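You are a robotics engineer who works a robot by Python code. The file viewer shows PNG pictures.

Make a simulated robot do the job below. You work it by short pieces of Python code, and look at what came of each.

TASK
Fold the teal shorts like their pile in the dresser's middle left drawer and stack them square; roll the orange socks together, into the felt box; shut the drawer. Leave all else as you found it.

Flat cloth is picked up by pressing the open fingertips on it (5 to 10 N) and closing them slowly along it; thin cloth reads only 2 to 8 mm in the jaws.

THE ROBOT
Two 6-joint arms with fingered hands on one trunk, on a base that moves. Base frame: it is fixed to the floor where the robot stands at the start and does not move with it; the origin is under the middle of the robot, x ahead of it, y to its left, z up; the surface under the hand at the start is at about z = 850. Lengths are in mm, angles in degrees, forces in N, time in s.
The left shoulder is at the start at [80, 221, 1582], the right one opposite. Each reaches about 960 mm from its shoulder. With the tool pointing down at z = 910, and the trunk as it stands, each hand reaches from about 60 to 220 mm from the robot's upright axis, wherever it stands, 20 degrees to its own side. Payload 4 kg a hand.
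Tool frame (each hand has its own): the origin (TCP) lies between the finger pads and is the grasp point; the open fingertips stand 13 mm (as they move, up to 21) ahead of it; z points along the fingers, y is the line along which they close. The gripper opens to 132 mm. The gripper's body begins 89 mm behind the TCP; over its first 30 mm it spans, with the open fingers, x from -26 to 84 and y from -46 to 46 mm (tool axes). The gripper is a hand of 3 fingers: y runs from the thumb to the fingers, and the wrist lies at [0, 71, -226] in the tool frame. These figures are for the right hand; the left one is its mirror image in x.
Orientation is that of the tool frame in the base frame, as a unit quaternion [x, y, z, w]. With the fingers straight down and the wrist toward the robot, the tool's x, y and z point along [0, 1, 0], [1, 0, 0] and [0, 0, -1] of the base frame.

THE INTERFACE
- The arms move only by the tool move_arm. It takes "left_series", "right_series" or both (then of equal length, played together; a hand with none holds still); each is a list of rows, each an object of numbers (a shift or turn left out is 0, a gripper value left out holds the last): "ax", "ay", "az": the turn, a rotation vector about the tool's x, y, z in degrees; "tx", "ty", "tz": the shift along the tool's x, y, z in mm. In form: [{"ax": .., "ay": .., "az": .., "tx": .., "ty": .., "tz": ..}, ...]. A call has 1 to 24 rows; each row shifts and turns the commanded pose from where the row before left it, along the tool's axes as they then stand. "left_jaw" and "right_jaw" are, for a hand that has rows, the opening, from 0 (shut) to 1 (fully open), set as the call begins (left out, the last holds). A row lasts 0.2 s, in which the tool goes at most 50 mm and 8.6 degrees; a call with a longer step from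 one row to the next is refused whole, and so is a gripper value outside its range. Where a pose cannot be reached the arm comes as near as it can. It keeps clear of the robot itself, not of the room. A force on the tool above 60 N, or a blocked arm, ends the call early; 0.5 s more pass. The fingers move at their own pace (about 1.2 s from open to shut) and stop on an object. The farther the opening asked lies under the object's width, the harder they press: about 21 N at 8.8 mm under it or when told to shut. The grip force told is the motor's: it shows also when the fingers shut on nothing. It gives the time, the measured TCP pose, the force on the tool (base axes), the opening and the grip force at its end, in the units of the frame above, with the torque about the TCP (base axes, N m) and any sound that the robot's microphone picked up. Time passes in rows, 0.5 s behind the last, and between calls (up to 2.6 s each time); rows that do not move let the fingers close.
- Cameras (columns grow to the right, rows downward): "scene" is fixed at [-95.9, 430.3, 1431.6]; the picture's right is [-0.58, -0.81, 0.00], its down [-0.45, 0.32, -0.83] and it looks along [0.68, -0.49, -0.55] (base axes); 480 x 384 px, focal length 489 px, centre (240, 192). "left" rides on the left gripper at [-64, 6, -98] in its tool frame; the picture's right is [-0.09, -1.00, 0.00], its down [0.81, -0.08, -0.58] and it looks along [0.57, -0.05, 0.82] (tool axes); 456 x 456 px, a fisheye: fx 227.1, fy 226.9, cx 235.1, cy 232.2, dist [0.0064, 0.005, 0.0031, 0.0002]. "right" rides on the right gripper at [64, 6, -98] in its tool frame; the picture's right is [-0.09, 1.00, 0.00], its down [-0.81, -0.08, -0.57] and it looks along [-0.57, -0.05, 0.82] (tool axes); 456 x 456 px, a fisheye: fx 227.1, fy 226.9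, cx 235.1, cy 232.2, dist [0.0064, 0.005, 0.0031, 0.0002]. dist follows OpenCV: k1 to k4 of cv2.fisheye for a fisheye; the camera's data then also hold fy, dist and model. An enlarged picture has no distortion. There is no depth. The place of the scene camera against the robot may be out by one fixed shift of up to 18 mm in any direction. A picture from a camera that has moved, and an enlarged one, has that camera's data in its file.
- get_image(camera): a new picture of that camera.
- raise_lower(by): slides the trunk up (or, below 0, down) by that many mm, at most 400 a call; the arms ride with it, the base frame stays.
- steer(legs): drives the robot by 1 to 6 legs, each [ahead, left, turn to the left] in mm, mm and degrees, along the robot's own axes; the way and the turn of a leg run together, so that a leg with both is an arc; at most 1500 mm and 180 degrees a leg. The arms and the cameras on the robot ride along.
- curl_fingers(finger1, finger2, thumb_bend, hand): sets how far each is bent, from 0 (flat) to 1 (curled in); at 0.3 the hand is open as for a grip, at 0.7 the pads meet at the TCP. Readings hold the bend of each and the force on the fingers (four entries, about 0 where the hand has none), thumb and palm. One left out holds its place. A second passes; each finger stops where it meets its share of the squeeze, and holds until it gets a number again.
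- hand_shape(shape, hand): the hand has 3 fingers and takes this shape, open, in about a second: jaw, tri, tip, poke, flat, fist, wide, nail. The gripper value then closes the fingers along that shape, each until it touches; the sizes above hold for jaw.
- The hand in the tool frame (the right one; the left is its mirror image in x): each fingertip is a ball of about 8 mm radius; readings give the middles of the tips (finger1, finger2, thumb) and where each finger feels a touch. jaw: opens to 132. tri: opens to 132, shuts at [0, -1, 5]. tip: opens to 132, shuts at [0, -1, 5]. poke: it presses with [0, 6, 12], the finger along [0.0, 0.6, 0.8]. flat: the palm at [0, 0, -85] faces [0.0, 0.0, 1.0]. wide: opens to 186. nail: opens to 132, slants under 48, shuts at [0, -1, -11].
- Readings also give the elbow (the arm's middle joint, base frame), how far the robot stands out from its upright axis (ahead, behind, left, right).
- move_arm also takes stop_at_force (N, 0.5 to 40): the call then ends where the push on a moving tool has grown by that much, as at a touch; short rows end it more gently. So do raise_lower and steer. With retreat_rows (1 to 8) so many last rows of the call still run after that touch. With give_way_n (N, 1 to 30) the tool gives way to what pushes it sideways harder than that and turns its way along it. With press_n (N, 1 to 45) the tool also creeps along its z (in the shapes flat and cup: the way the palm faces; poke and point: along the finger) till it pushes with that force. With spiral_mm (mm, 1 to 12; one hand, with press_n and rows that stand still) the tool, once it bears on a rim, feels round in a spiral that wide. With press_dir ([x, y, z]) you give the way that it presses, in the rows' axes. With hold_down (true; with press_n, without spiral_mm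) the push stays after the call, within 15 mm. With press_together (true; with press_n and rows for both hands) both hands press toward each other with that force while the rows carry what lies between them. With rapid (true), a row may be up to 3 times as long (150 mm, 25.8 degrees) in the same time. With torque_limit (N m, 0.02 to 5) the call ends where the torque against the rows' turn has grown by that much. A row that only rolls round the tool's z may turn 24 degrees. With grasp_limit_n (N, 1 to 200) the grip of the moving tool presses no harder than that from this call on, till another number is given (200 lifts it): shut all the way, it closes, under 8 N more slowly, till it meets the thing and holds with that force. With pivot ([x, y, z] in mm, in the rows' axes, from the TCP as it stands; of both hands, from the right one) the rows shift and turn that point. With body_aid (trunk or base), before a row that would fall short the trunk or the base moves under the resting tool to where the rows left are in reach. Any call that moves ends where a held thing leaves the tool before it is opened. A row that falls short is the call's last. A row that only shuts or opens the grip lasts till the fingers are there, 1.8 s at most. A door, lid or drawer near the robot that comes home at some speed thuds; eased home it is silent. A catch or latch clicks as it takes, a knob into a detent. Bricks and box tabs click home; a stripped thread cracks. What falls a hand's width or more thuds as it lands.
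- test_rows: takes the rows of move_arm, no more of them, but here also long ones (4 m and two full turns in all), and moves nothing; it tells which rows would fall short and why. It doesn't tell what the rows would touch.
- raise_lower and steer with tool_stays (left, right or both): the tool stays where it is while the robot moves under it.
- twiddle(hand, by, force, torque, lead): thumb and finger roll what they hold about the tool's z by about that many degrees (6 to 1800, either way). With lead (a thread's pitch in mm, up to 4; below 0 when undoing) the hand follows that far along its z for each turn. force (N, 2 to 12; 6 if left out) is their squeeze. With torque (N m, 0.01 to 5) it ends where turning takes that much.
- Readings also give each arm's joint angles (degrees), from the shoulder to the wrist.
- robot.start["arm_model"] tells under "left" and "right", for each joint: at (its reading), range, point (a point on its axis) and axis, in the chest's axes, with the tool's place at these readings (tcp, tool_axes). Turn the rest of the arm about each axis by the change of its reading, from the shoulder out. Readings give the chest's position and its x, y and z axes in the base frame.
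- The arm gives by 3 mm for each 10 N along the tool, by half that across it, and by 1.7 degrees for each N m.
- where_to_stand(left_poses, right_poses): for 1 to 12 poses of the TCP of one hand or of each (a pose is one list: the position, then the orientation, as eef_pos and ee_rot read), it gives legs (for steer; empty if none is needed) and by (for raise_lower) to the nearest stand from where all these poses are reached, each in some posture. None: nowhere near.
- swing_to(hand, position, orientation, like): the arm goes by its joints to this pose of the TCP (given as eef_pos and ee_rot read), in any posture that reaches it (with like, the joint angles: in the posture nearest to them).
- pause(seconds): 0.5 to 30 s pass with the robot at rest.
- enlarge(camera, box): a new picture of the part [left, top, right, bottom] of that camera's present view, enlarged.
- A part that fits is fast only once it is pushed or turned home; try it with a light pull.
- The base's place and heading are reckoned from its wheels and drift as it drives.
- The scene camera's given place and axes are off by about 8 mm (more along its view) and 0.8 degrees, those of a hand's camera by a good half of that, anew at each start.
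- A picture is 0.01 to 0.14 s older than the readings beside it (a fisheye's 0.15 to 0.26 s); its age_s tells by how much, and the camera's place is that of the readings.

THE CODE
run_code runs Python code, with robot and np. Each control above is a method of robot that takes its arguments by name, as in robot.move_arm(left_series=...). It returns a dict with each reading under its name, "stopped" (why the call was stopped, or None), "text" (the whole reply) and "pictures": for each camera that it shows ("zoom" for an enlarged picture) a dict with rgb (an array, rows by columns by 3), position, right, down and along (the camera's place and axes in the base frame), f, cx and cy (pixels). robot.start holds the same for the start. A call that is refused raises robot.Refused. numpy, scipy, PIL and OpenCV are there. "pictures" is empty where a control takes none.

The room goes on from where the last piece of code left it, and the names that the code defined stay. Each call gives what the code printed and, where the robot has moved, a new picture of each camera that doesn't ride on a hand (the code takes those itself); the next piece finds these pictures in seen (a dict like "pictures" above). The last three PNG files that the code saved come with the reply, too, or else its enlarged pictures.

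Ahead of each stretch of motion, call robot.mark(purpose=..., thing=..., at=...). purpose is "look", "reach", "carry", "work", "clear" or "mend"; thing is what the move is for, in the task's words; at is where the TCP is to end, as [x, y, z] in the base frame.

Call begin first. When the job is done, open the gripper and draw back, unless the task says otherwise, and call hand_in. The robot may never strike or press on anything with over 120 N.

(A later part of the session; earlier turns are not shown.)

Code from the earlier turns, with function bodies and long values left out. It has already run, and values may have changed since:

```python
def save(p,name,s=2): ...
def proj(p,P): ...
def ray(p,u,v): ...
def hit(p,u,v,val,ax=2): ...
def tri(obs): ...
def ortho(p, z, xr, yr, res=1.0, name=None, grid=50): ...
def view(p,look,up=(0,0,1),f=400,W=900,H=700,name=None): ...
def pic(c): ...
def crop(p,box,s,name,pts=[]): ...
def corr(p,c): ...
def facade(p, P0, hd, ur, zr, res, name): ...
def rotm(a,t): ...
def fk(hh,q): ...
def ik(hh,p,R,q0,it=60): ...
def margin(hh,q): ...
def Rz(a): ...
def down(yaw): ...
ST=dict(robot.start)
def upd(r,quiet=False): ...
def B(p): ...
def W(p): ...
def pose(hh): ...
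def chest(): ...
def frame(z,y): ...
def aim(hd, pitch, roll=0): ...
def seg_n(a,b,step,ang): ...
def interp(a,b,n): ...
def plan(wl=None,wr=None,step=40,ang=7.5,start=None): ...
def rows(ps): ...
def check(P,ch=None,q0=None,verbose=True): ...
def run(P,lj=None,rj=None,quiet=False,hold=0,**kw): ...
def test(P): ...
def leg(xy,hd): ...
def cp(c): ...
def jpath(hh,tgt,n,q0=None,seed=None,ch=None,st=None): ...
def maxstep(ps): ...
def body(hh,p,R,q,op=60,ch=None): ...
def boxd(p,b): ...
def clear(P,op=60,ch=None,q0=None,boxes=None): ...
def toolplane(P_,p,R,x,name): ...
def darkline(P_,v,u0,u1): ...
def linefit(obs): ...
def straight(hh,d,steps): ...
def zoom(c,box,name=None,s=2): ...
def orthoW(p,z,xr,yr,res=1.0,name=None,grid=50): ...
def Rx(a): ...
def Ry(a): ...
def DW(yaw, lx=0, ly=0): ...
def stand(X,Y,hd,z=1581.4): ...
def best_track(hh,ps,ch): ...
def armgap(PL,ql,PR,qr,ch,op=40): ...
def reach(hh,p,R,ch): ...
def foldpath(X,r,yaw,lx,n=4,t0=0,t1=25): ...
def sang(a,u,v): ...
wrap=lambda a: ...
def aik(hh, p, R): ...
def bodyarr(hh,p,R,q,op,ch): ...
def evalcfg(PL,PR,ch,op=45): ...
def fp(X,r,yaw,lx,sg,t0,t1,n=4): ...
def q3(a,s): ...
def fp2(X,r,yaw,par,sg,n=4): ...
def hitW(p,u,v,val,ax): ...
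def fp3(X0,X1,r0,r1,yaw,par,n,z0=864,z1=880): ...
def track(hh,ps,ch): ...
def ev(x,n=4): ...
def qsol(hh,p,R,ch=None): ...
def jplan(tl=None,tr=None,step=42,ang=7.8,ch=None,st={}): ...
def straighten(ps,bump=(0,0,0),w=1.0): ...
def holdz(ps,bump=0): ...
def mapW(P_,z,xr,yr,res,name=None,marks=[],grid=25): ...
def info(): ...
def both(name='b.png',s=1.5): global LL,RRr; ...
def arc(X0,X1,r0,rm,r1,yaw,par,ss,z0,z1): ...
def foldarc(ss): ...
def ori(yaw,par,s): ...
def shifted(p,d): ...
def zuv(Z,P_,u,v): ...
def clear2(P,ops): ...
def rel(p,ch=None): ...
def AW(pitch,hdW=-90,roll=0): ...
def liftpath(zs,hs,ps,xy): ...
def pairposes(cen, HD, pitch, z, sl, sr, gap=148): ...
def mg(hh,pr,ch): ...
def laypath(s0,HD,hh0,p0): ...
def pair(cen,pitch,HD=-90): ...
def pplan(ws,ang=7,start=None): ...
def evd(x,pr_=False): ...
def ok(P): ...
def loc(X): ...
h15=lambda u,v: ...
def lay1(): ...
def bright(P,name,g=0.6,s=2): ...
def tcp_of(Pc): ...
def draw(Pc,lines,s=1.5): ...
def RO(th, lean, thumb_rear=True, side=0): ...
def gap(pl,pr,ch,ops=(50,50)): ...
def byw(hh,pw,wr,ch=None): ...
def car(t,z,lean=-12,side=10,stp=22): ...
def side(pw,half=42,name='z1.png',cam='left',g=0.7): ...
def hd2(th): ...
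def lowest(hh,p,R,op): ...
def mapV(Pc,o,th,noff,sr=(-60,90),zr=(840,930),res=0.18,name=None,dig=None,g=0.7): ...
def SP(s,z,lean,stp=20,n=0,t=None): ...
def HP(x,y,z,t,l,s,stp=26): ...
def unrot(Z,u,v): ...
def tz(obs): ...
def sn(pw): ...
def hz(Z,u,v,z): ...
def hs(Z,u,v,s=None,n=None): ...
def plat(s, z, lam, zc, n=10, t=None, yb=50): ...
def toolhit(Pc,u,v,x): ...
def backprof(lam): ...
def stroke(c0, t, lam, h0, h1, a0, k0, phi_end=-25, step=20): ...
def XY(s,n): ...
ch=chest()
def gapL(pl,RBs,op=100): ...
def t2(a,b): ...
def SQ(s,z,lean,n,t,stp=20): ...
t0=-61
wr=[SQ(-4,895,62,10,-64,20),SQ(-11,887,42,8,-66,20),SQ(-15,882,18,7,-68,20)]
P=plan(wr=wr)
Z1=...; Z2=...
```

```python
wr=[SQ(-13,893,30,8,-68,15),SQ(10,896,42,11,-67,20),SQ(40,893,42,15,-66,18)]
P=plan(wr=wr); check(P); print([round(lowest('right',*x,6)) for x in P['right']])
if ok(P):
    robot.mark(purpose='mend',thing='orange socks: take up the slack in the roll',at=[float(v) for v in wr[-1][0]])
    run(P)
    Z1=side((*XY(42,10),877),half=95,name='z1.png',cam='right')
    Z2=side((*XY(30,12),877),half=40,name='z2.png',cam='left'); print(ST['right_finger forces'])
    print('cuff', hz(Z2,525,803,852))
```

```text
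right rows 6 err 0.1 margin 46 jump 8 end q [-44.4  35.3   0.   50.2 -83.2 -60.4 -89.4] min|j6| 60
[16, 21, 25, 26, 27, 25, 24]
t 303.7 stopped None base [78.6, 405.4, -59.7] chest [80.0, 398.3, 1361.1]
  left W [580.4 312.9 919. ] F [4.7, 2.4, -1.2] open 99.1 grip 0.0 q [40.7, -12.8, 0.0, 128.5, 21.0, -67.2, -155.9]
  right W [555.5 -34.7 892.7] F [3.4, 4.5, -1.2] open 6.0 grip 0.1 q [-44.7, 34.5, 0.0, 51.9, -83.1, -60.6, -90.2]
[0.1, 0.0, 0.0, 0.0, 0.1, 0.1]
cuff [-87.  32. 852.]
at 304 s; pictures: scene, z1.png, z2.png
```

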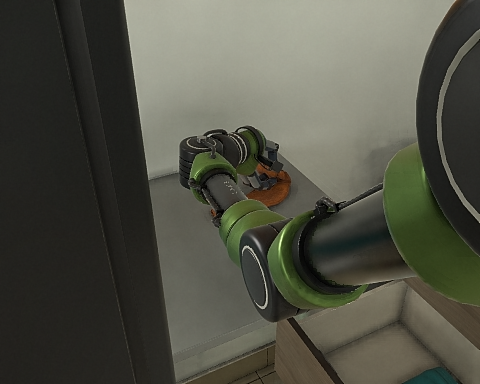

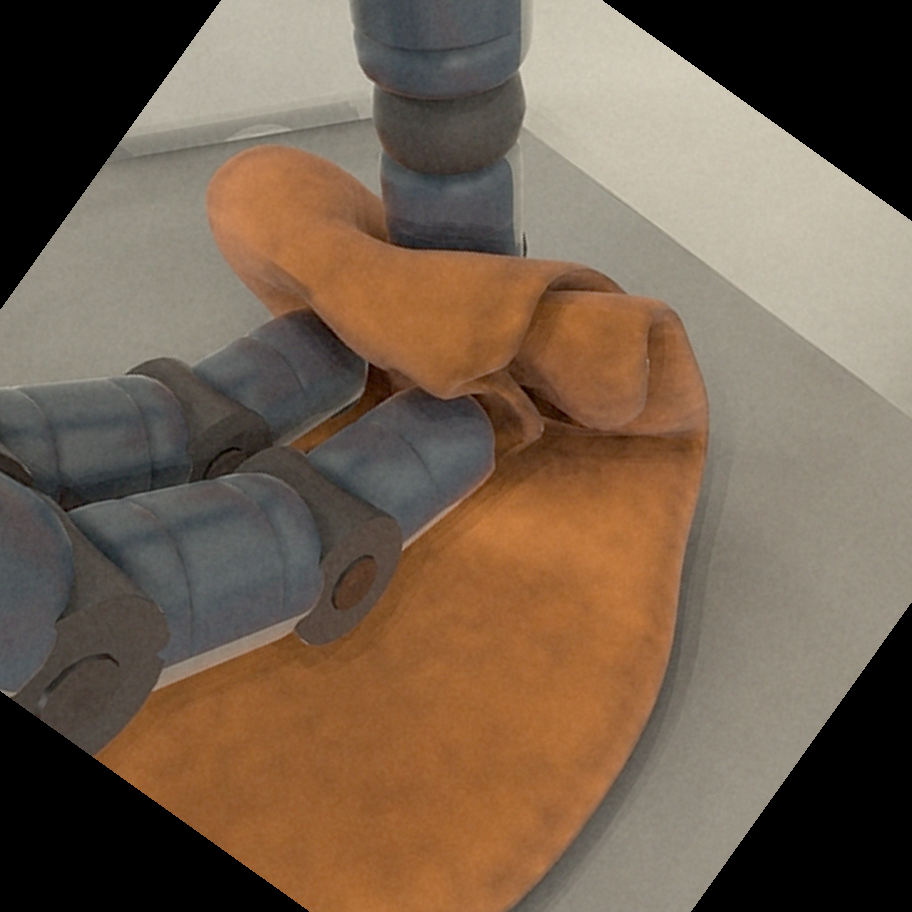

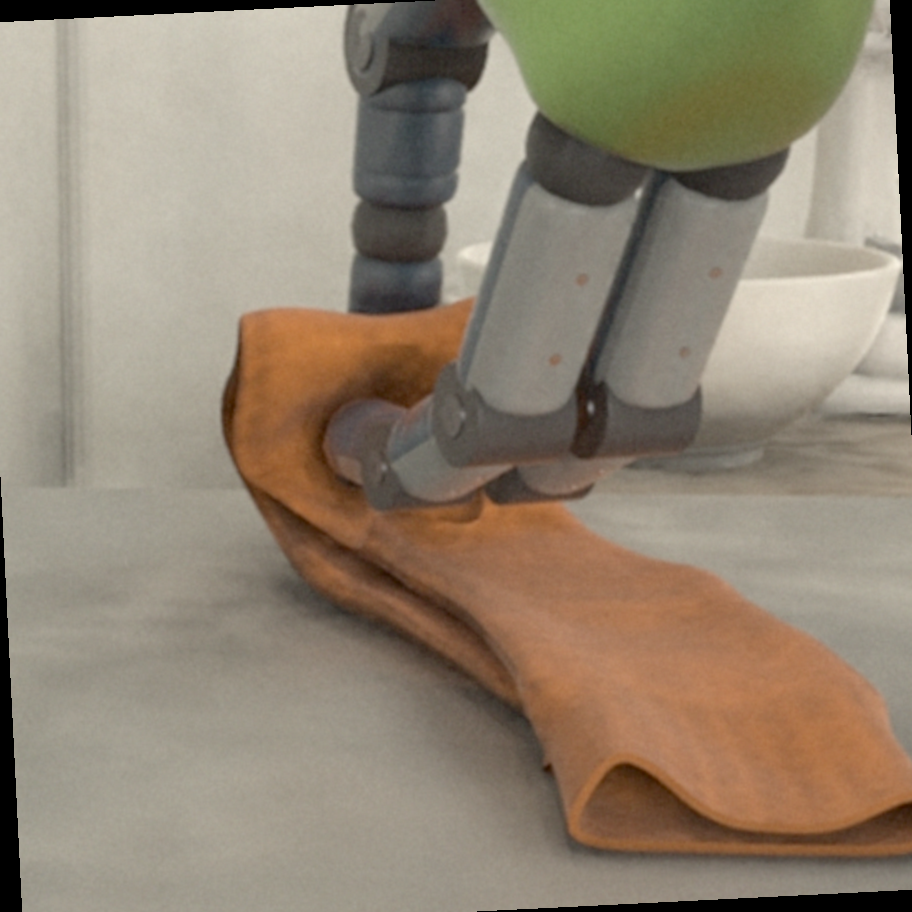

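```python
wr=[SQ(22,896,62,12,-66,20),SQ(17,892,54,11,-66,20),SQ(14,886,38,10,-67,20),SQ(13,882,20,10,-67,20)]
P=plan(wr=wr); check(P); print([round(lowest('right',*x,6)) for x in P['right']])
if ok(P):
    robot.mark(purpose='work',thing='orange socks: roll them up',at=[float(v) for v in wr[-1][0]])
    run(P)
    Z1=side((*XY(22,8),873),half=95,name='z1.png',cam='right')
    Z2=side((*XY(18,12),877),half=40,name='z2.png',cam='left'); print(ST['right_finger forces'])
```

```text
right rows 11 err 0.1 margin 35 jump 9 end q [ -41.8   37.9    0.    55.2  -54.8  -65.4 -109.5] min|j6| 60
[24, 22, 19, 17, 17, 17, 18, 19, 17, 17, 16, 16]
t 306.6 stopped None base [78.6, 405.4, -59.7] chest [79.8, 398.4, 1361.1]
  left W [580.2 313.  919.2] F [4.4, 2.8, -1.1] open 99.1 grip 0.1 q [40.7, -12.8, 0.0, 128.5, 21.0, -67.2, -155.9]
  right W [542.6  -9.5 882.9] F [3.4, 4.6, -1.9] open 6.0 grip 0.5 q [-42.0, 36.9, 0.0, 57.4, -54.3, -66.3, -110.2]
[0.0, 0.0, 0.0, 0.0, 0.0, 0.1]
at 307 s; pictures: scene, z1.png, z2.png
```

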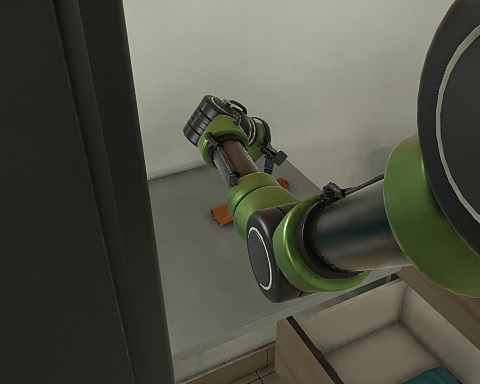

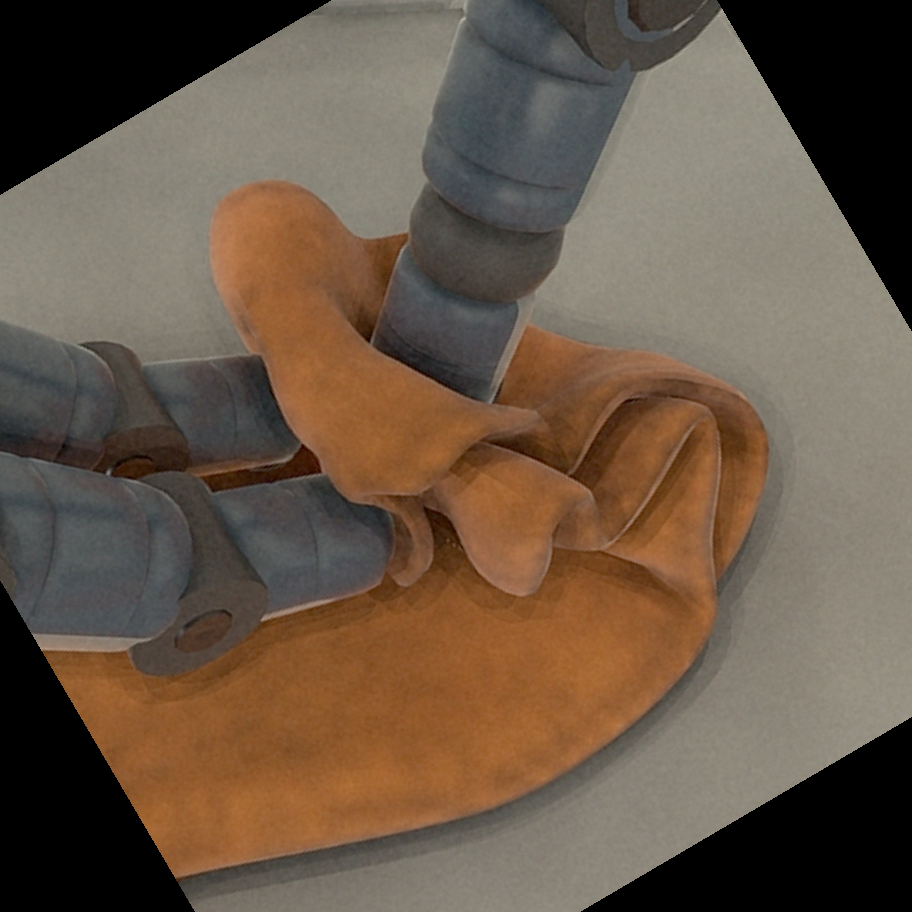

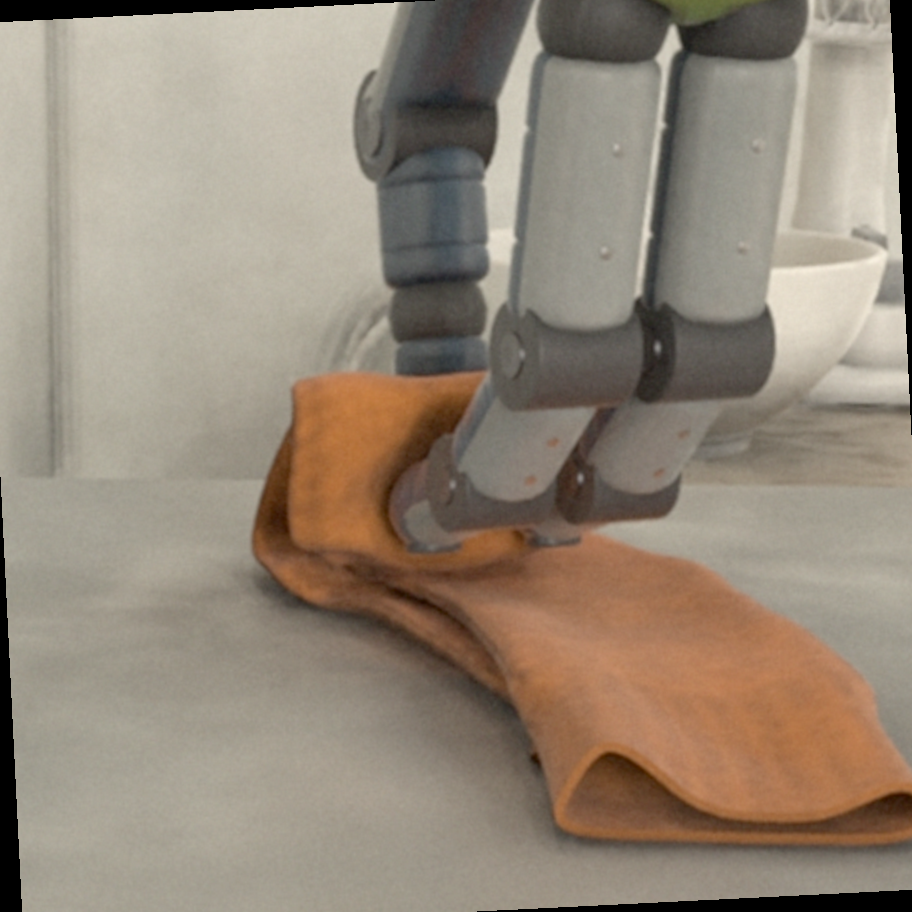

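```python
wr=[SQ(1,886,12,8,-67,14),SQ(-14,889,6,6,-67,16)]
P=plan(wr=wr); check(P)
for x in P['right']: print([sn(W(x[0]+x[1]@np.array(v))) for v in ((0,38,5),(0,-39,4))])
if ok(P):
    robot.mark(purpose='work',thing='orange socks: roll them up',at=[float(v) for v in wr[-1][0]])
    run(P,rj=60/132)
    Z1=side((*XY(18,8),873),half=95,name='z1.png',cam='right')
    Z2=side((*XY(12,12),877),half=40,name='z2.png',cam='left'); print(ST['right_finger forces'])
```

```text
right rows 3 err 0.1 margin 42 jump 6 end q [ -40.    40.3    0.    56.9  -39.3  -72.7 -119. ] min|j6| 66
[array([-21.,   5., 865.]), array([ 50.,  15., 892.])]
[array([-28.,   4., 869.]), array([ 45.,  14., 891.])]
[array([-35.,   3., 873.]), array([ 40.,  13., 890.])]
[array([-51.,   1., 880.]), array([ 25.,  11., 889.])]
t 307.9 stopped None base [78.6, 405.4, -59.7] chest [80.0, 398.2, 1361.1]
  left W [580.4 312.9 919. ] F [4.5, 2.4, -1.3] open 99.1 grip 0.0 q [40.7, -12.8, 0.0, 128.5, 21.0, -67.2, -155.9]
  right W [532.3  14.4 888.7] F [3.0, 4.4, -2.4] open 59.8 grip 0.1 q [-40.1, 39.4, 0.0, 58.8, -39.1, -73.3, -119.6]
[0.0, 0.1, 0.0, 0.0, 0.1, 0.0]
at 308 s; pictures: scene, z1.png, z2.png
```

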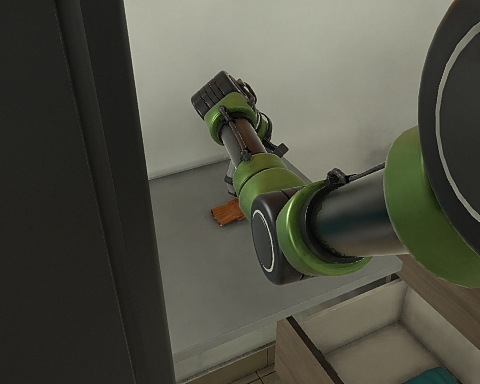

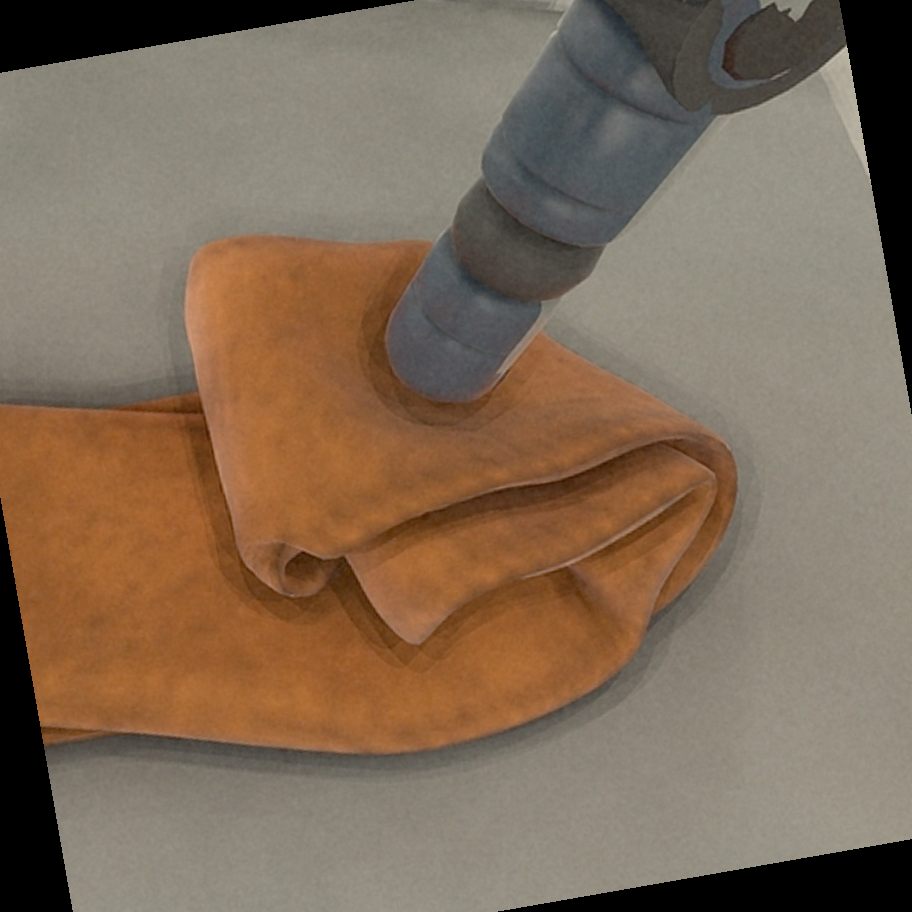

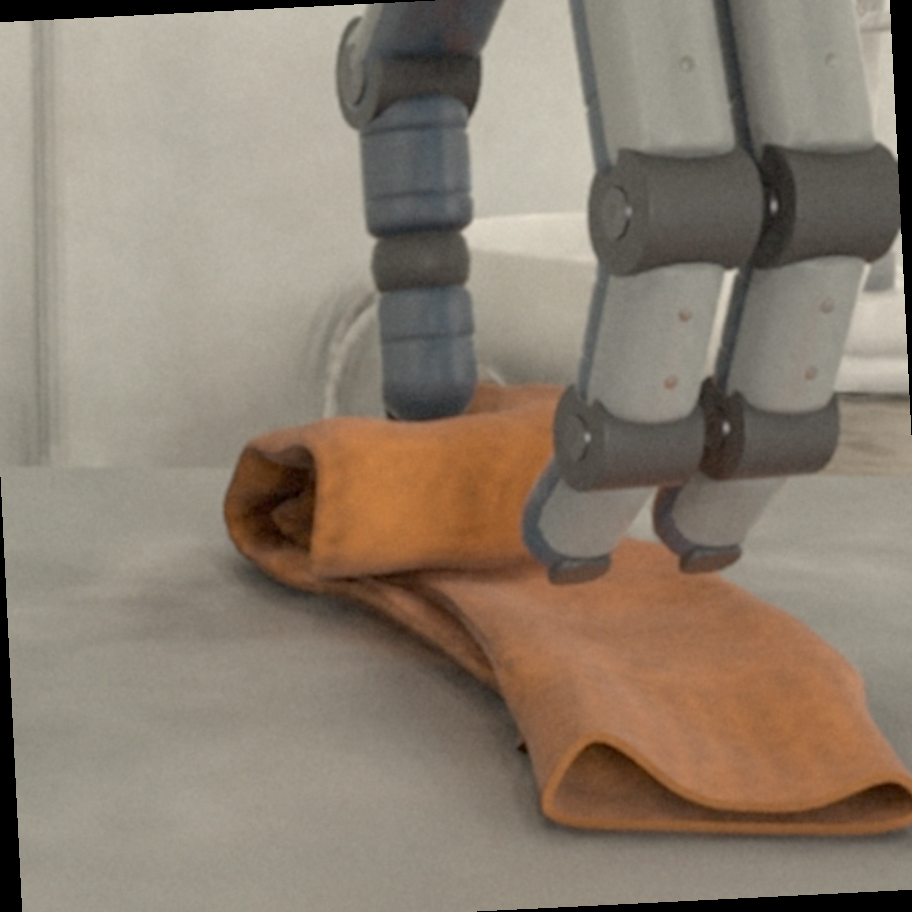

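```python
print('front near',[hz(Z1,245,555,z) for z in (868,875)],'front far',[hz(Z1,190,290,z) for z in (870,878)],'rear near',hz(Z1,735,480,872),'rear far',hz(Z2,228,510,866))
wr=[SQ(-22,885,1,6,-67,12),SQ(-62,884,0,2,-68,14)]
P=plan(wr=wr); check(P)
for x in P['right']: print([sn(W(x[0]+x[1]@np.array(v))) for v in ((0,38,5),(0,-39,4))],int(gap(pose('left'),x,ch,(100,60))))
if ok(P):
    robot.mark(purpose='work',thing='orange socks: roll them up',at=[float(v) for v in wr[-1][0]])
    run(P)
    Z1=side((*XY(-15,6),873),half=110,name='z1.png',cam='right')
    Z2=side((*XY(-15,10),877),half=42,name='z2.png',cam='left'); print(ST['right_finger forces'])
```

```text
front near [array([ -5.,  -9., 868.]), array([ -6., -12., 875.])] front far [array([ -8.,  43., 870.]), array([ -9.,  36., 878.])] rear near [ 71.  -5. 872.] rear far [ 31.  45. 866.]
  right rows 4 err 0.2 margin 36 jump 4 end q [ -42.2   38.3    0.    61.2  -34.6  -79.3 -119.1] min|j6| 73
[array([-50.,   1., 880.]), array([ 26.,  12., 889.])] 194
[array([-60.,   1., 879.]), array([ 17.,  11., 882.])] 197
[array([-73.,  -0., 879.]), array([  3.,  10., 881.])] 185
[array([-86.,  -2., 879.]), array([-10.,   8., 881.])] 173
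[array([-100.,   -3.,  879.]), array([-23.,   7., 880.])] 161
t 309.3 stopped None base [78.6, 405.4, -59.7] chest [80.0, 398.3, 1361.1]
  left W [580.3 312.8 919. ] F [4.3, 3.1, -1.0] open 99.1 grip 0.1 q [40.7, -12.8, 0.0, 128.5, 20.9, -67.2, -155.9]
  right W [515.2  60.2 883.1] F [3.0, 4.6, -2.5] open 59.8 grip 0.0 q [-42.4, 37.4, 0.0, 62.9, -34.8, -79.9, -119.3]
[0.0, 0.0, 0.0, 0.0, 0.0, 0.0]
at 309 s; pictures: scene, z1.png, z2.png
```

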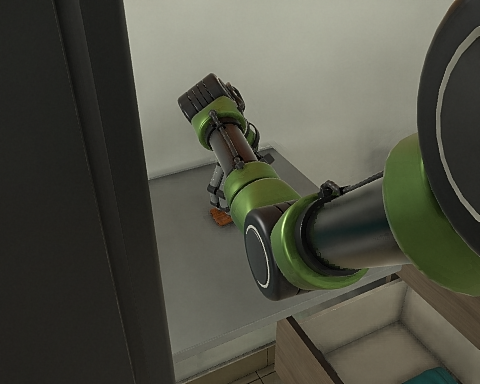

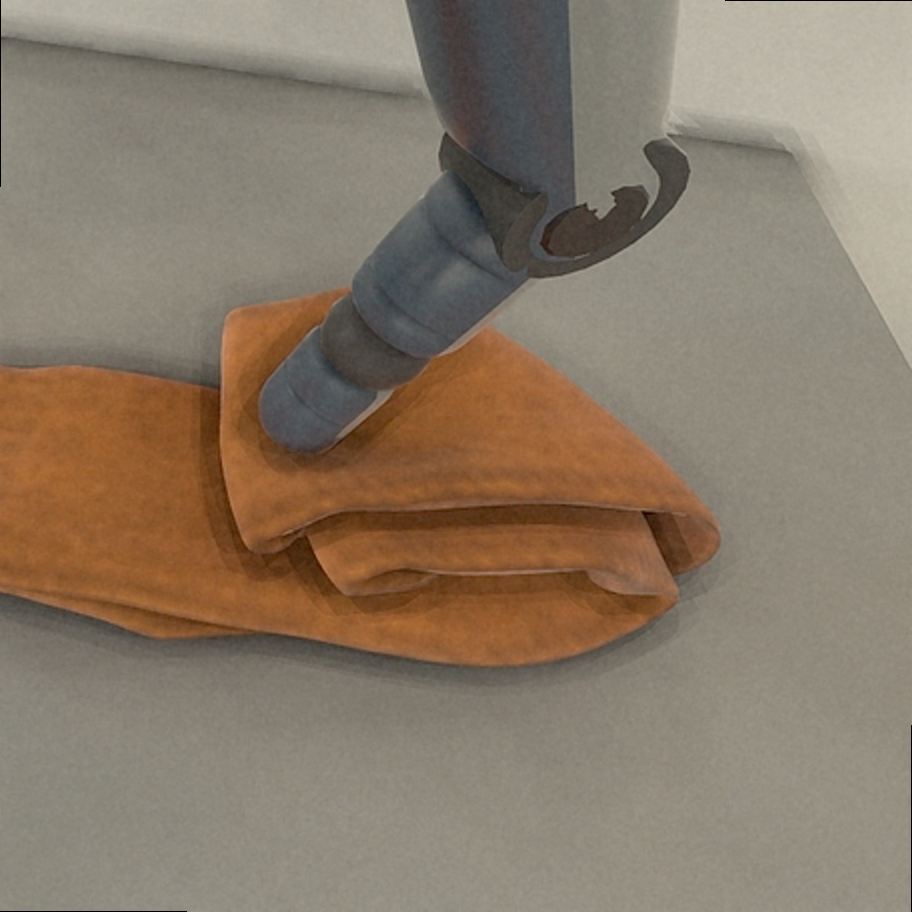

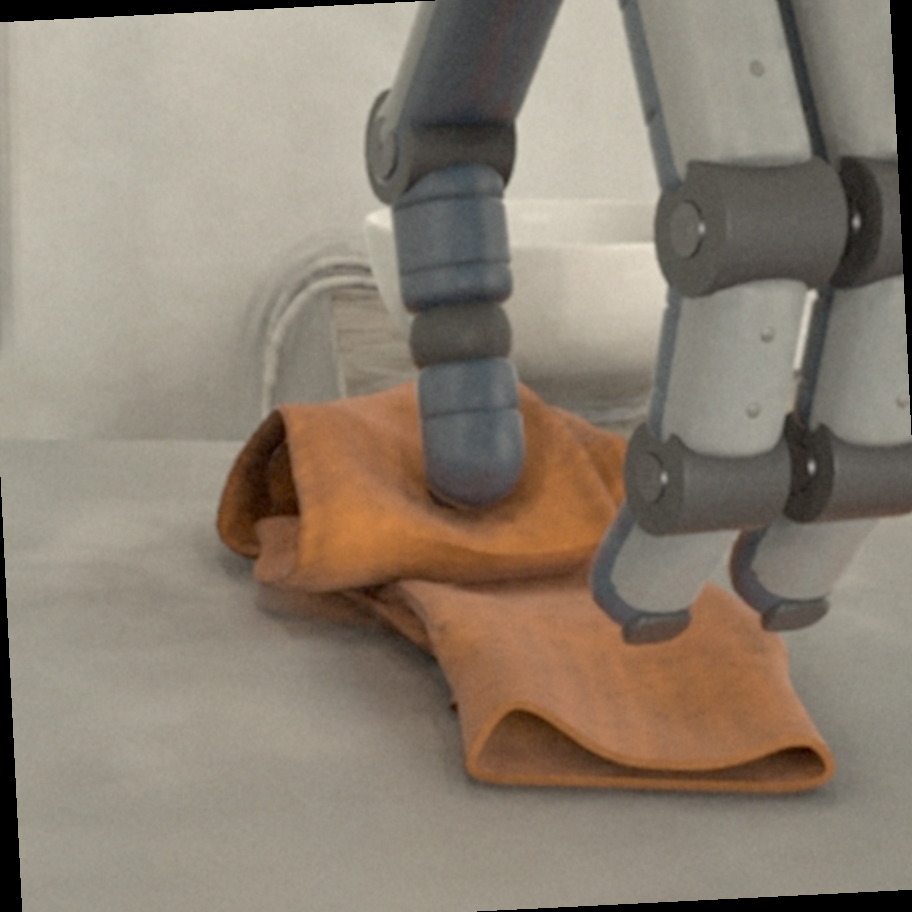

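```python
for nm,a,b in [('front far top',(232,310),(290,408)),('front far low',(222,335),(300,575))]: print(nm,*t2(a,b))
print('front near',[hz(Z1,250,548,z) for z in (866,872)],'front mid',[hz(Z1,222,450,z) for z in (868,874)],'front far',[hz(Z1,225,320,z) for z in (868,876,884)])
print('rear near s2',[hz(Z1,718,535,z) for z in (864,872,880)],'s1',[hz(Z1,678,595,z) for z in (858,866)])
print('rear edge',[hz(Z1,*uv,878) for uv in ((495,328),(600,410),(680,478))],[hz(Z1,*uv,870) for uv in ((495,328),(600,410),(680,478))])
print('upper near edge',[hz(Z1,*uv,884) for uv in ((330,518),(520,503),(650,512))],'s1 near edge',[hz(Z1,*uv,872) for uv in ((350,592),(440,574),(590,572))])
print('strand near edge',[hz(Z1,*uv,856) for uv in ((0,595),(160,637),(300,638),(490,665),(600,645))],'tail far edge',[hz(Z1,*uv,858) for uv in ((0,367),(80,366),(215,388))])
print('left view: cuff',hz(Z2,472,775,852),hz(Z2,830,775,852),'s2 cuff',hz(Z2,452,707,851),'far rear',[hz(Z2,220,525,z) for z in (862,868)],hz(Z2,255,560,852), 'toe horn',[hz(Z2,256,575,z) for z in (858,862)])
```

```text
front far top [-32.  35. 887.] [6.8 6.8]
front far low [-33.  38. 864.] [0.9 0.9]
front near [array([-32., -17., 866.]), array([-34., -19., 872.])] front mid [array([-36.,   4., 868.]), array([-38.,   0., 874.])] front far [array([-33.,  41., 868.]), array([-35.,  33., 876.]), array([-37.,  26., 884.])]
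rear near s2 [array([ 62., -11., 864.]), array([ 54., -14., 872.]), array([ 45., -18., 880.])] s1 [array([ 53., -21., 858.]), array([ 46., -24., 866.])]
rear edge [array([ 24.,  31., 878.]), array([ 38.,   9., 878.]), array([ 46.,  -6., 878.])] [array([ 31.,  38., 870.]), array([ 46.,  15., 870.]), array([ 55.,  -1., 870.])]
upper near edge [array([-23., -19., 884.]), array([ 10., -15., 884.]), array([ 32., -16., 884.])] s1 near edge [array([-17., -27., 872.]), array([ -0., -23., 872.]), array([ 27., -22., 872.])]
strand near edge [array([-82., -24., 856.]), array([-50., -32., 856.]), array([-22., -31., 856.]), array([ 13., -35., 856.]), array([ 35., -31., 856.])] tail far edge [array([-88.,  32., 858.]), array([-68.,  33., 858.]), array([-34.,  27., 858.])]
left view: cuff [-105.   32.  852.] [-114.  -19.  852.] s2 cuff [-71.  23. 851.] far rear [array([ 10.,  41., 862.]), array([-14.,  47., 868.])] [ 20.  31. 852.] toe horn [array([-13.,  40., 858.]), array([-27.,  44., 862.])]
at 309 s; pictures: none, as the robot has not moved
```

```python
wr=[SQ(-58,905,-2,3,-68,22),SQ(-25,914,-4,6,-68,35),SQ(3,910,-4,8,-68,30),SQ(6,892,-4,8,-68,20),SQ(6,875,-4,8,-68,18)]
P=plan(wr=wr); check(P)
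for x in P['right']: print([sn(W(x[0]+x[1]@np.array(v))) for v in ((0,49,5),(0,-50,4))])
if ok(P):
    robot.mark(purpose='reach',thing='orange socks: straddle the roll to draw it tight',at=[float(v) for v in wr[-1][0]])
    run(P,rj=84/132)
    Z1=side((*XY(6,6),870),half=115,name='z1.png',cam='right')
    Z2=side((*XY(-10,10),877),half=42,name='z2.png',cam='left'); print(ST['right_finger forces'])
```

```text
right rows 6 err 0.2 margin 33 jump 7 end q [ -35.6   48.9    0.    40.9  -30.4  -69.6 -120.4] min|j6| 70
[array([-111.,   -5.,  878.]), array([-12.,   7., 879.])]
[array([-109.,   -4.,  890.]), array([-10.,   8., 889.])]
[array([-107.,   -3.,  902.]), array([ -9.,   9., 899.])]
[array([-74.,   0., 912.]), array([ 24.,  12., 907.])]
[array([-46.,   2., 908.]), array([ 52.,  14., 903.])]
[array([-43.,   2., 890.]), array([ 55.,  14., 885.])]
[array([-43.,   2., 873.]), array([ 55.,  14., 868.])]
t 311.2 stopped None base [78.6, 405.4, -59.7] chest [80.2, 397.8, 1361.1]
  left W [580.3 312.8 919. ] F [4.5, 2.8, -1.2] open 99.1 grip 0.0 q [40.7, -12.9, 0.0, 128.6, 21.0, -67.2, -155.9]
  right W [539.3  -3.8 875.3] F [2.9, 4.9, -2.3] open 82.8 grip 0.1 q [-35.7, 47.6, 0.0, 43.8, -30.0, -71.0, -121.2]
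[0.0, 0.0, 0.0, 0.0, 0.0, 0.0]
at 311 s; pictures: scene, z1.png, z2.png
```

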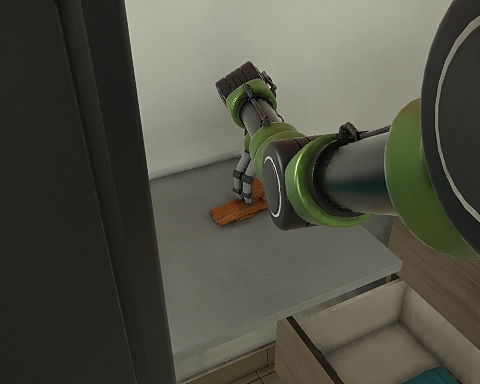

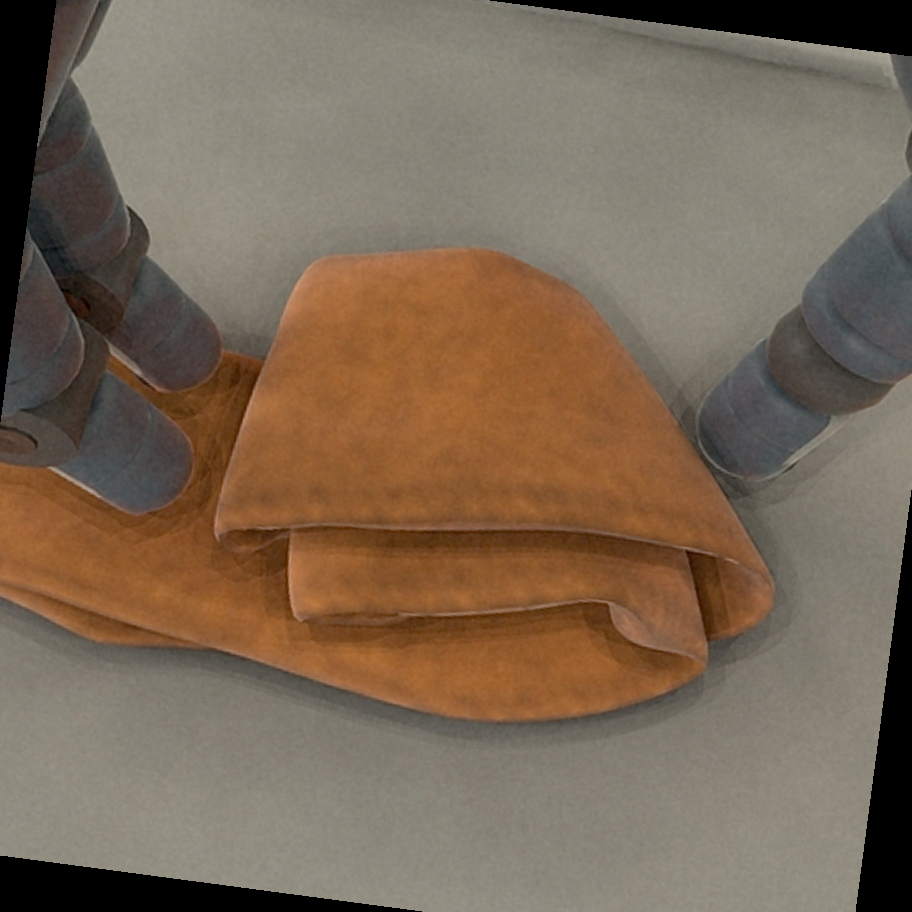

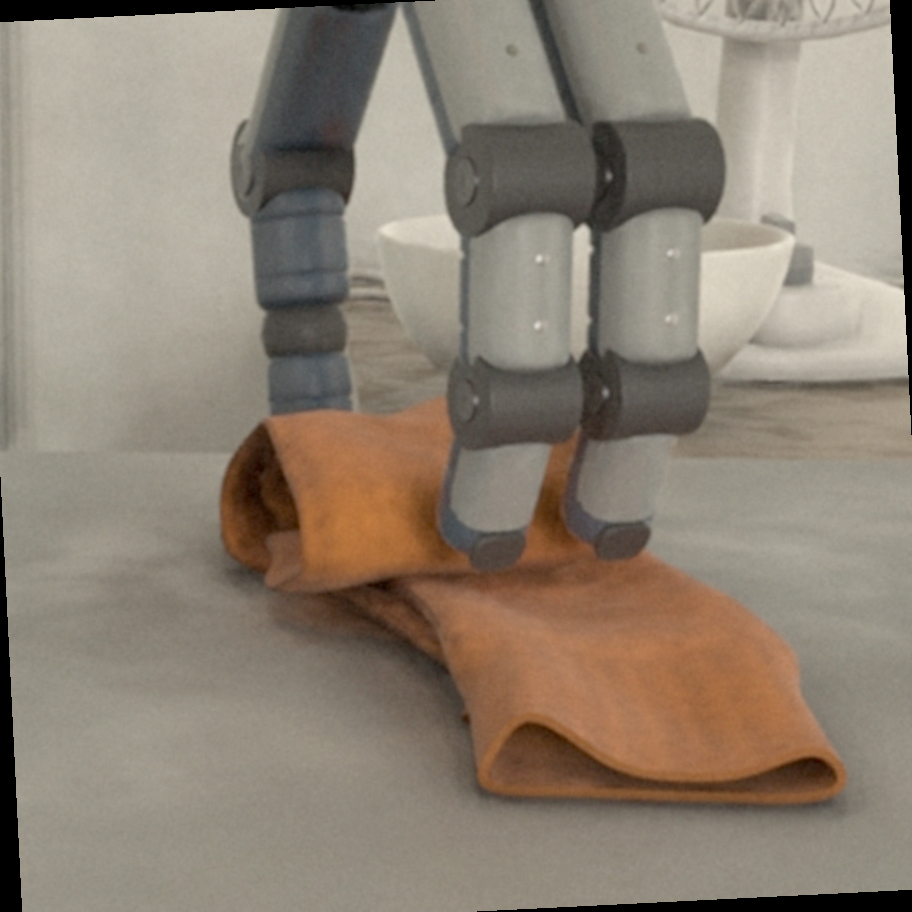

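```python
p,R=pose('right')
robot.mark(purpose='work',thing='orange socks: draw the roll tight',at=[float(v) for v in p])
r=upd(robot.curl_fingers(finger1=0.73,finger2=0.73,hand='right'))
print(r['right_fingertips'],r['right_bend'],r['right_finger forces'])
Z1=side((*XY(20,6),875),half=105,name='z1.png',cam='right')
Z2=side((*XY(0,10),880),half=42,name='z2.png',cam='left')
```

```text
t 312.5 stopped None base [78.6, 405.4, -59.7] chest [80.1, 397.9, 1361.1]
  left W [580.3 312.9 919.1] F [4.2, 2.8, -1.6] open 99.1 grip 0.1 q [40.7, -12.8, 0.0, 128.6, 21.0, -67.2, -155.9]
  right W [539.2  -3.6 875.4] F [2.7, 4.9, -2.2] open 65.1 grip 0.1 q [-35.7, 47.6, 0.0, 43.9, -30.1, -71.0, -121.2]
[[11.7, 28.2, 4.6], [-12.4, 29.8, 4.9], [-0.1, -50.8, 3.4]] [0.58, 0.57, 0.45] [0.1, 0.0, 0.1, 0.0, 0.0, 0.0]
at 314 s; pictures: scene, z1.png, z2.png
```

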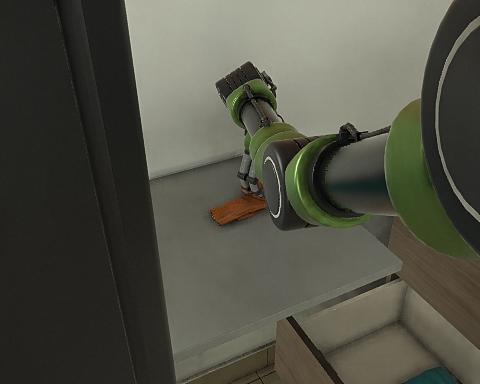

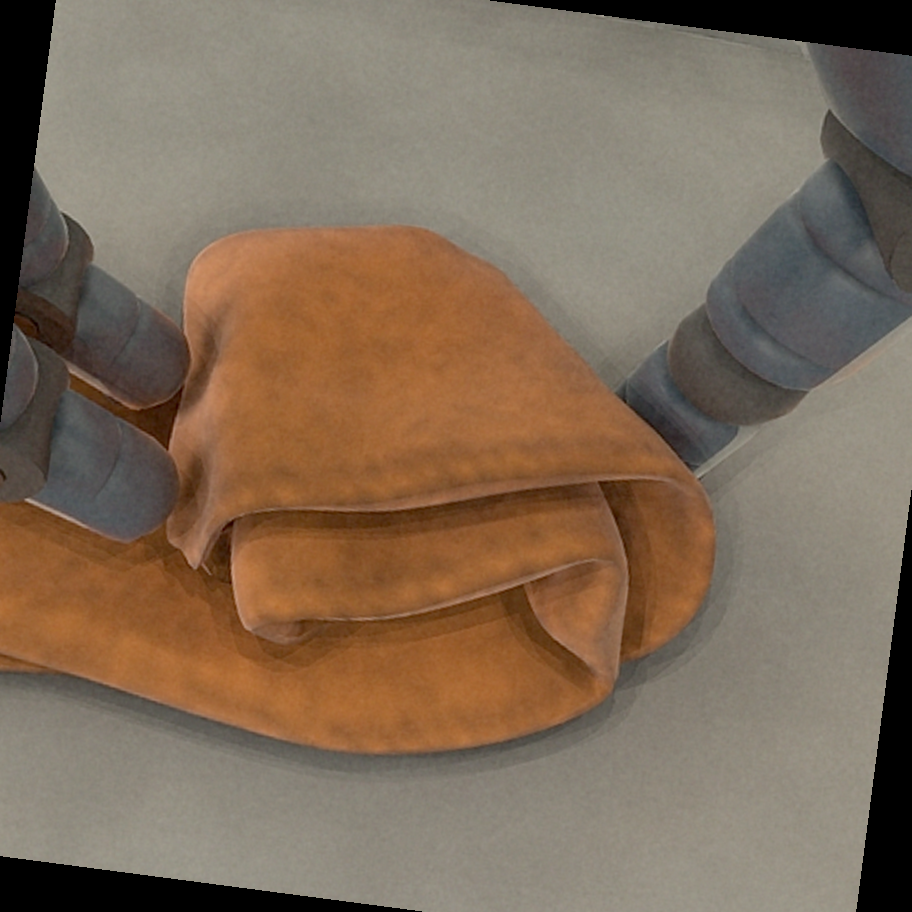

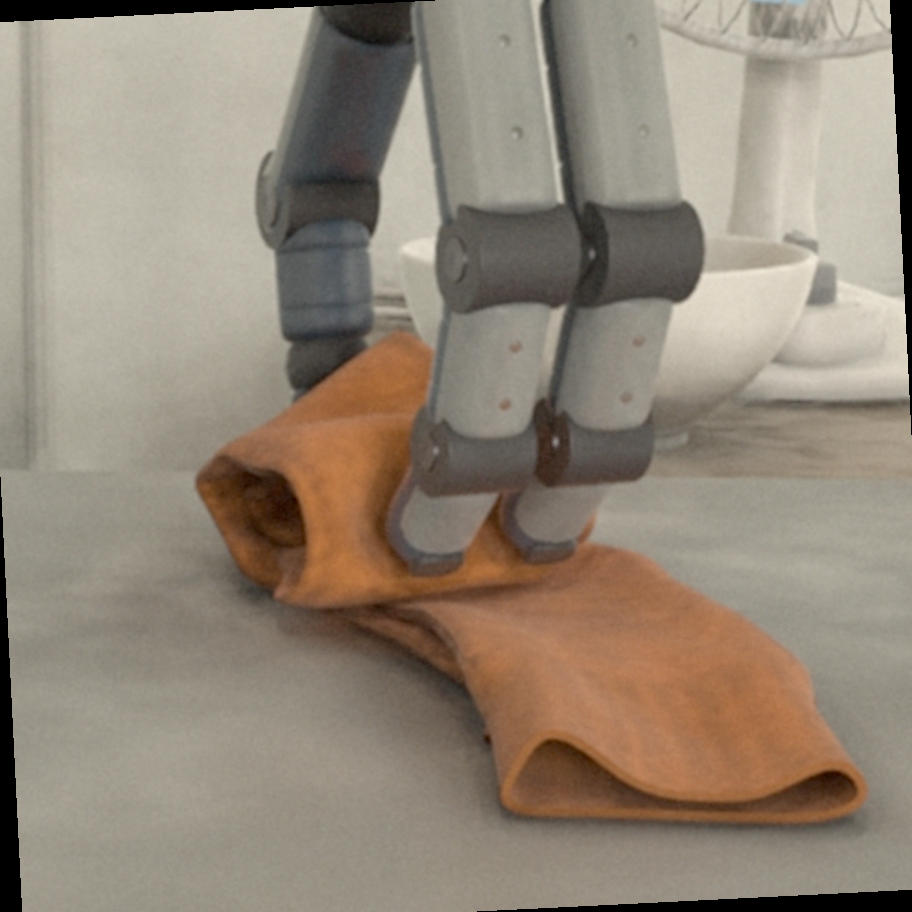

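```python
r=upd(robot.pause(seconds=0.5))
print(r['right_fingertips'],r['right_bend'],r['right_finger forces'])
Z1=side((*XY(20,6),875),half=105,name='z1.png',cam='right')
Z2=side((*XY(0,10),880),half=42,name='z2.png',cam='left')
```

```text
t 314.9 stopped None base [78.6, 405.4, -59.7] chest [80.1, 397.9, 1361.1]
  left W [580.3 312.9 919.1] F [4.1, 2.7, -1.5] open 99.1 grip 0.1 q [40.7, -12.8, 0.0, 128.6, 21.0, -67.2, -155.9]
  right W [539.3  -3.6 875.5] F [2.7, 4.9, -2.0] open 40.0 grip 0.1 q [-35.7, 47.6, 0.0, 43.9, -30.1, -71.0, -121.2]
[[11.5, 3.2, 2.1], [-11.1, 3.1, 1.6], [-0.1, -50.8, 3.4]] [0.73, 0.73, 0.45] [0.0, 0.1, 0.1, 0.0, 0.0, 0.0]
at 315 s; pictures: scene, z1.png, z2.png
```

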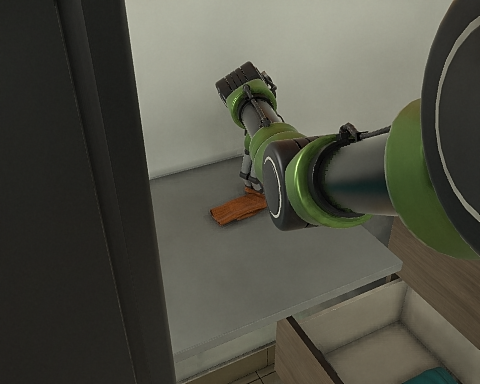

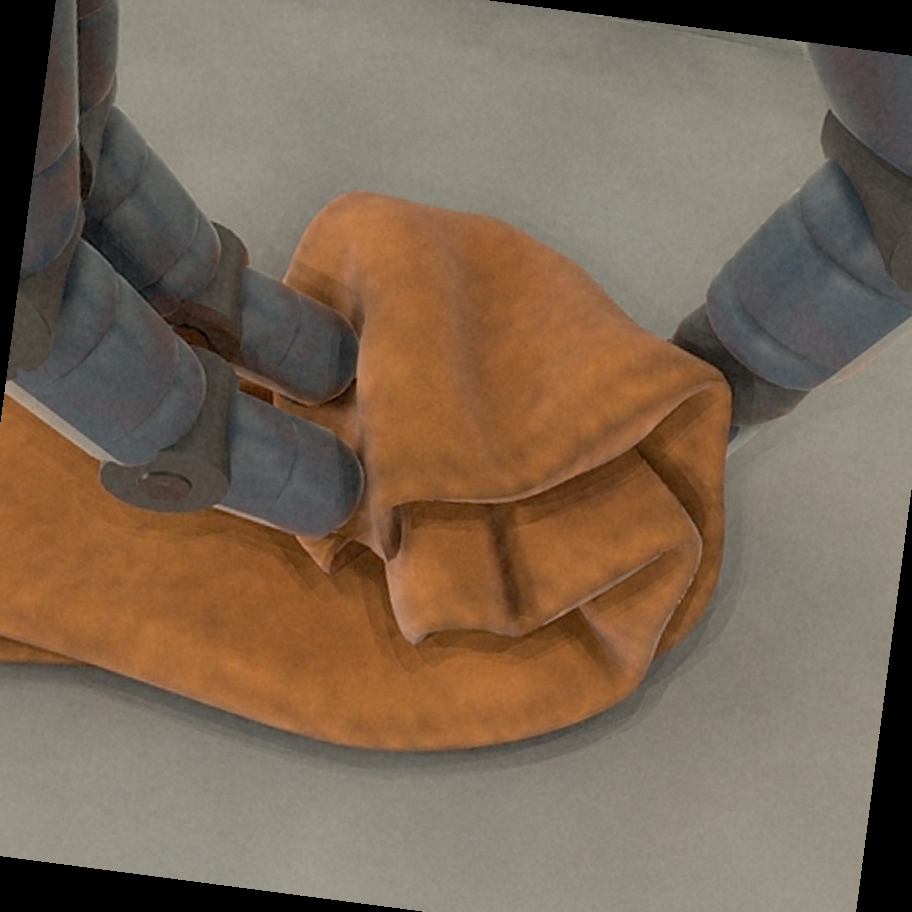

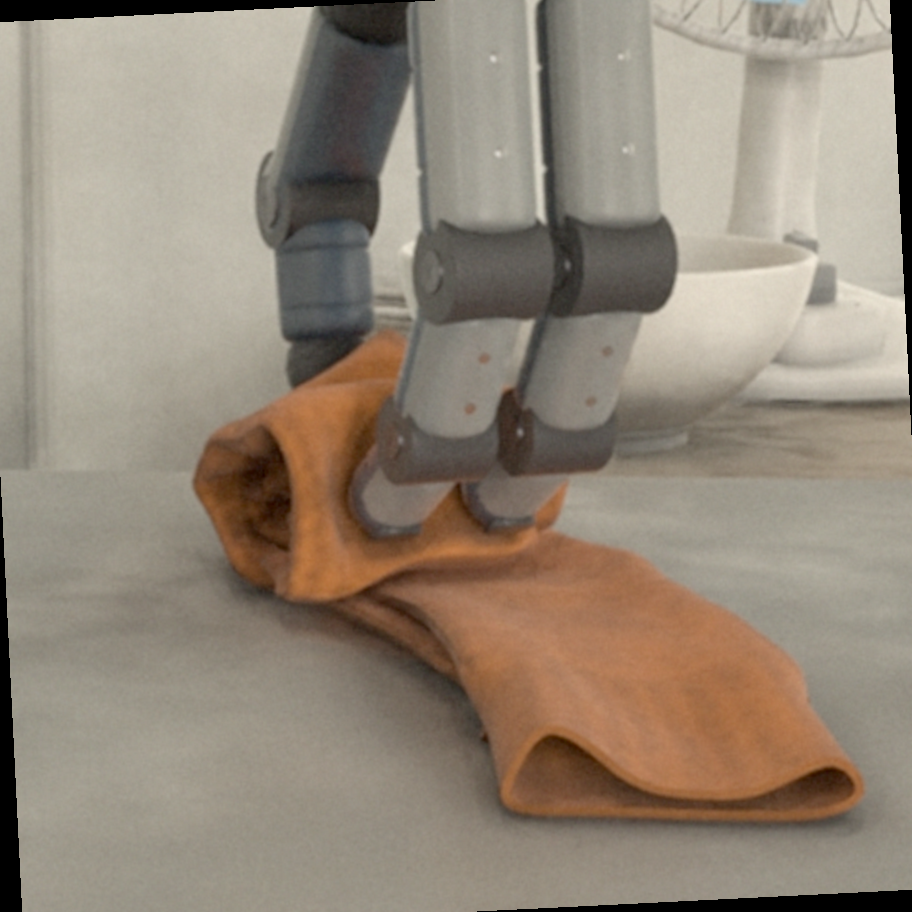

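```python
wr=[SQ(38,877,0,12,-68,5.0)]
P=plan(wr=wr); check(P)
if ok(P):
    robot.mark(purpose='work',thing='orange socks: draw the roll tight and hold it',at=[float(v) for v in wr[-1][0]])
    run(P,rj=8/132)
    print(ST['right_fingertips'],ST['right_finger forces'])
    Z1=side((*XY(38,10),878),half=100,name='z1.png',cam='right')
    Z2=side((*XY(20,12),882),half=42,name='z2.png',cam='left')
```

```text
right rows 7 err 0.2 margin 32 jump 1 end q [ -34.5   52.4    0.    33.8  -34.7  -64.  -117.9] min|j6| 64
t 316.8 stopped None base [78.6, 405.4, -59.7] chest [80.1, 397.8, 1361.1]
  left W [580.3 312.9 919.1] F [4.2, 2.8, -1.6] open 99.1 grip 0.1 q [40.7, -12.9, 0.0, 128.6, 21.0, -67.2, -155.9]
  right W [552.  -33.4 877.1] F [2.7, 4.7, -2.3] open 11.7 grip 8.8 q [-34.6, 50.7, 0.0, 37.5, -34.3, -65.5, -118.8]
[[11.9, 6.1, 3.7], [-12.1, 6.7, 3.3], [-0.3, -17.0, 3.3]] [0.0, 0.1, 0.1, 0.0, 0.0, 0.0]
at 317 s; pictures: scene, z1.png, z2.png
```

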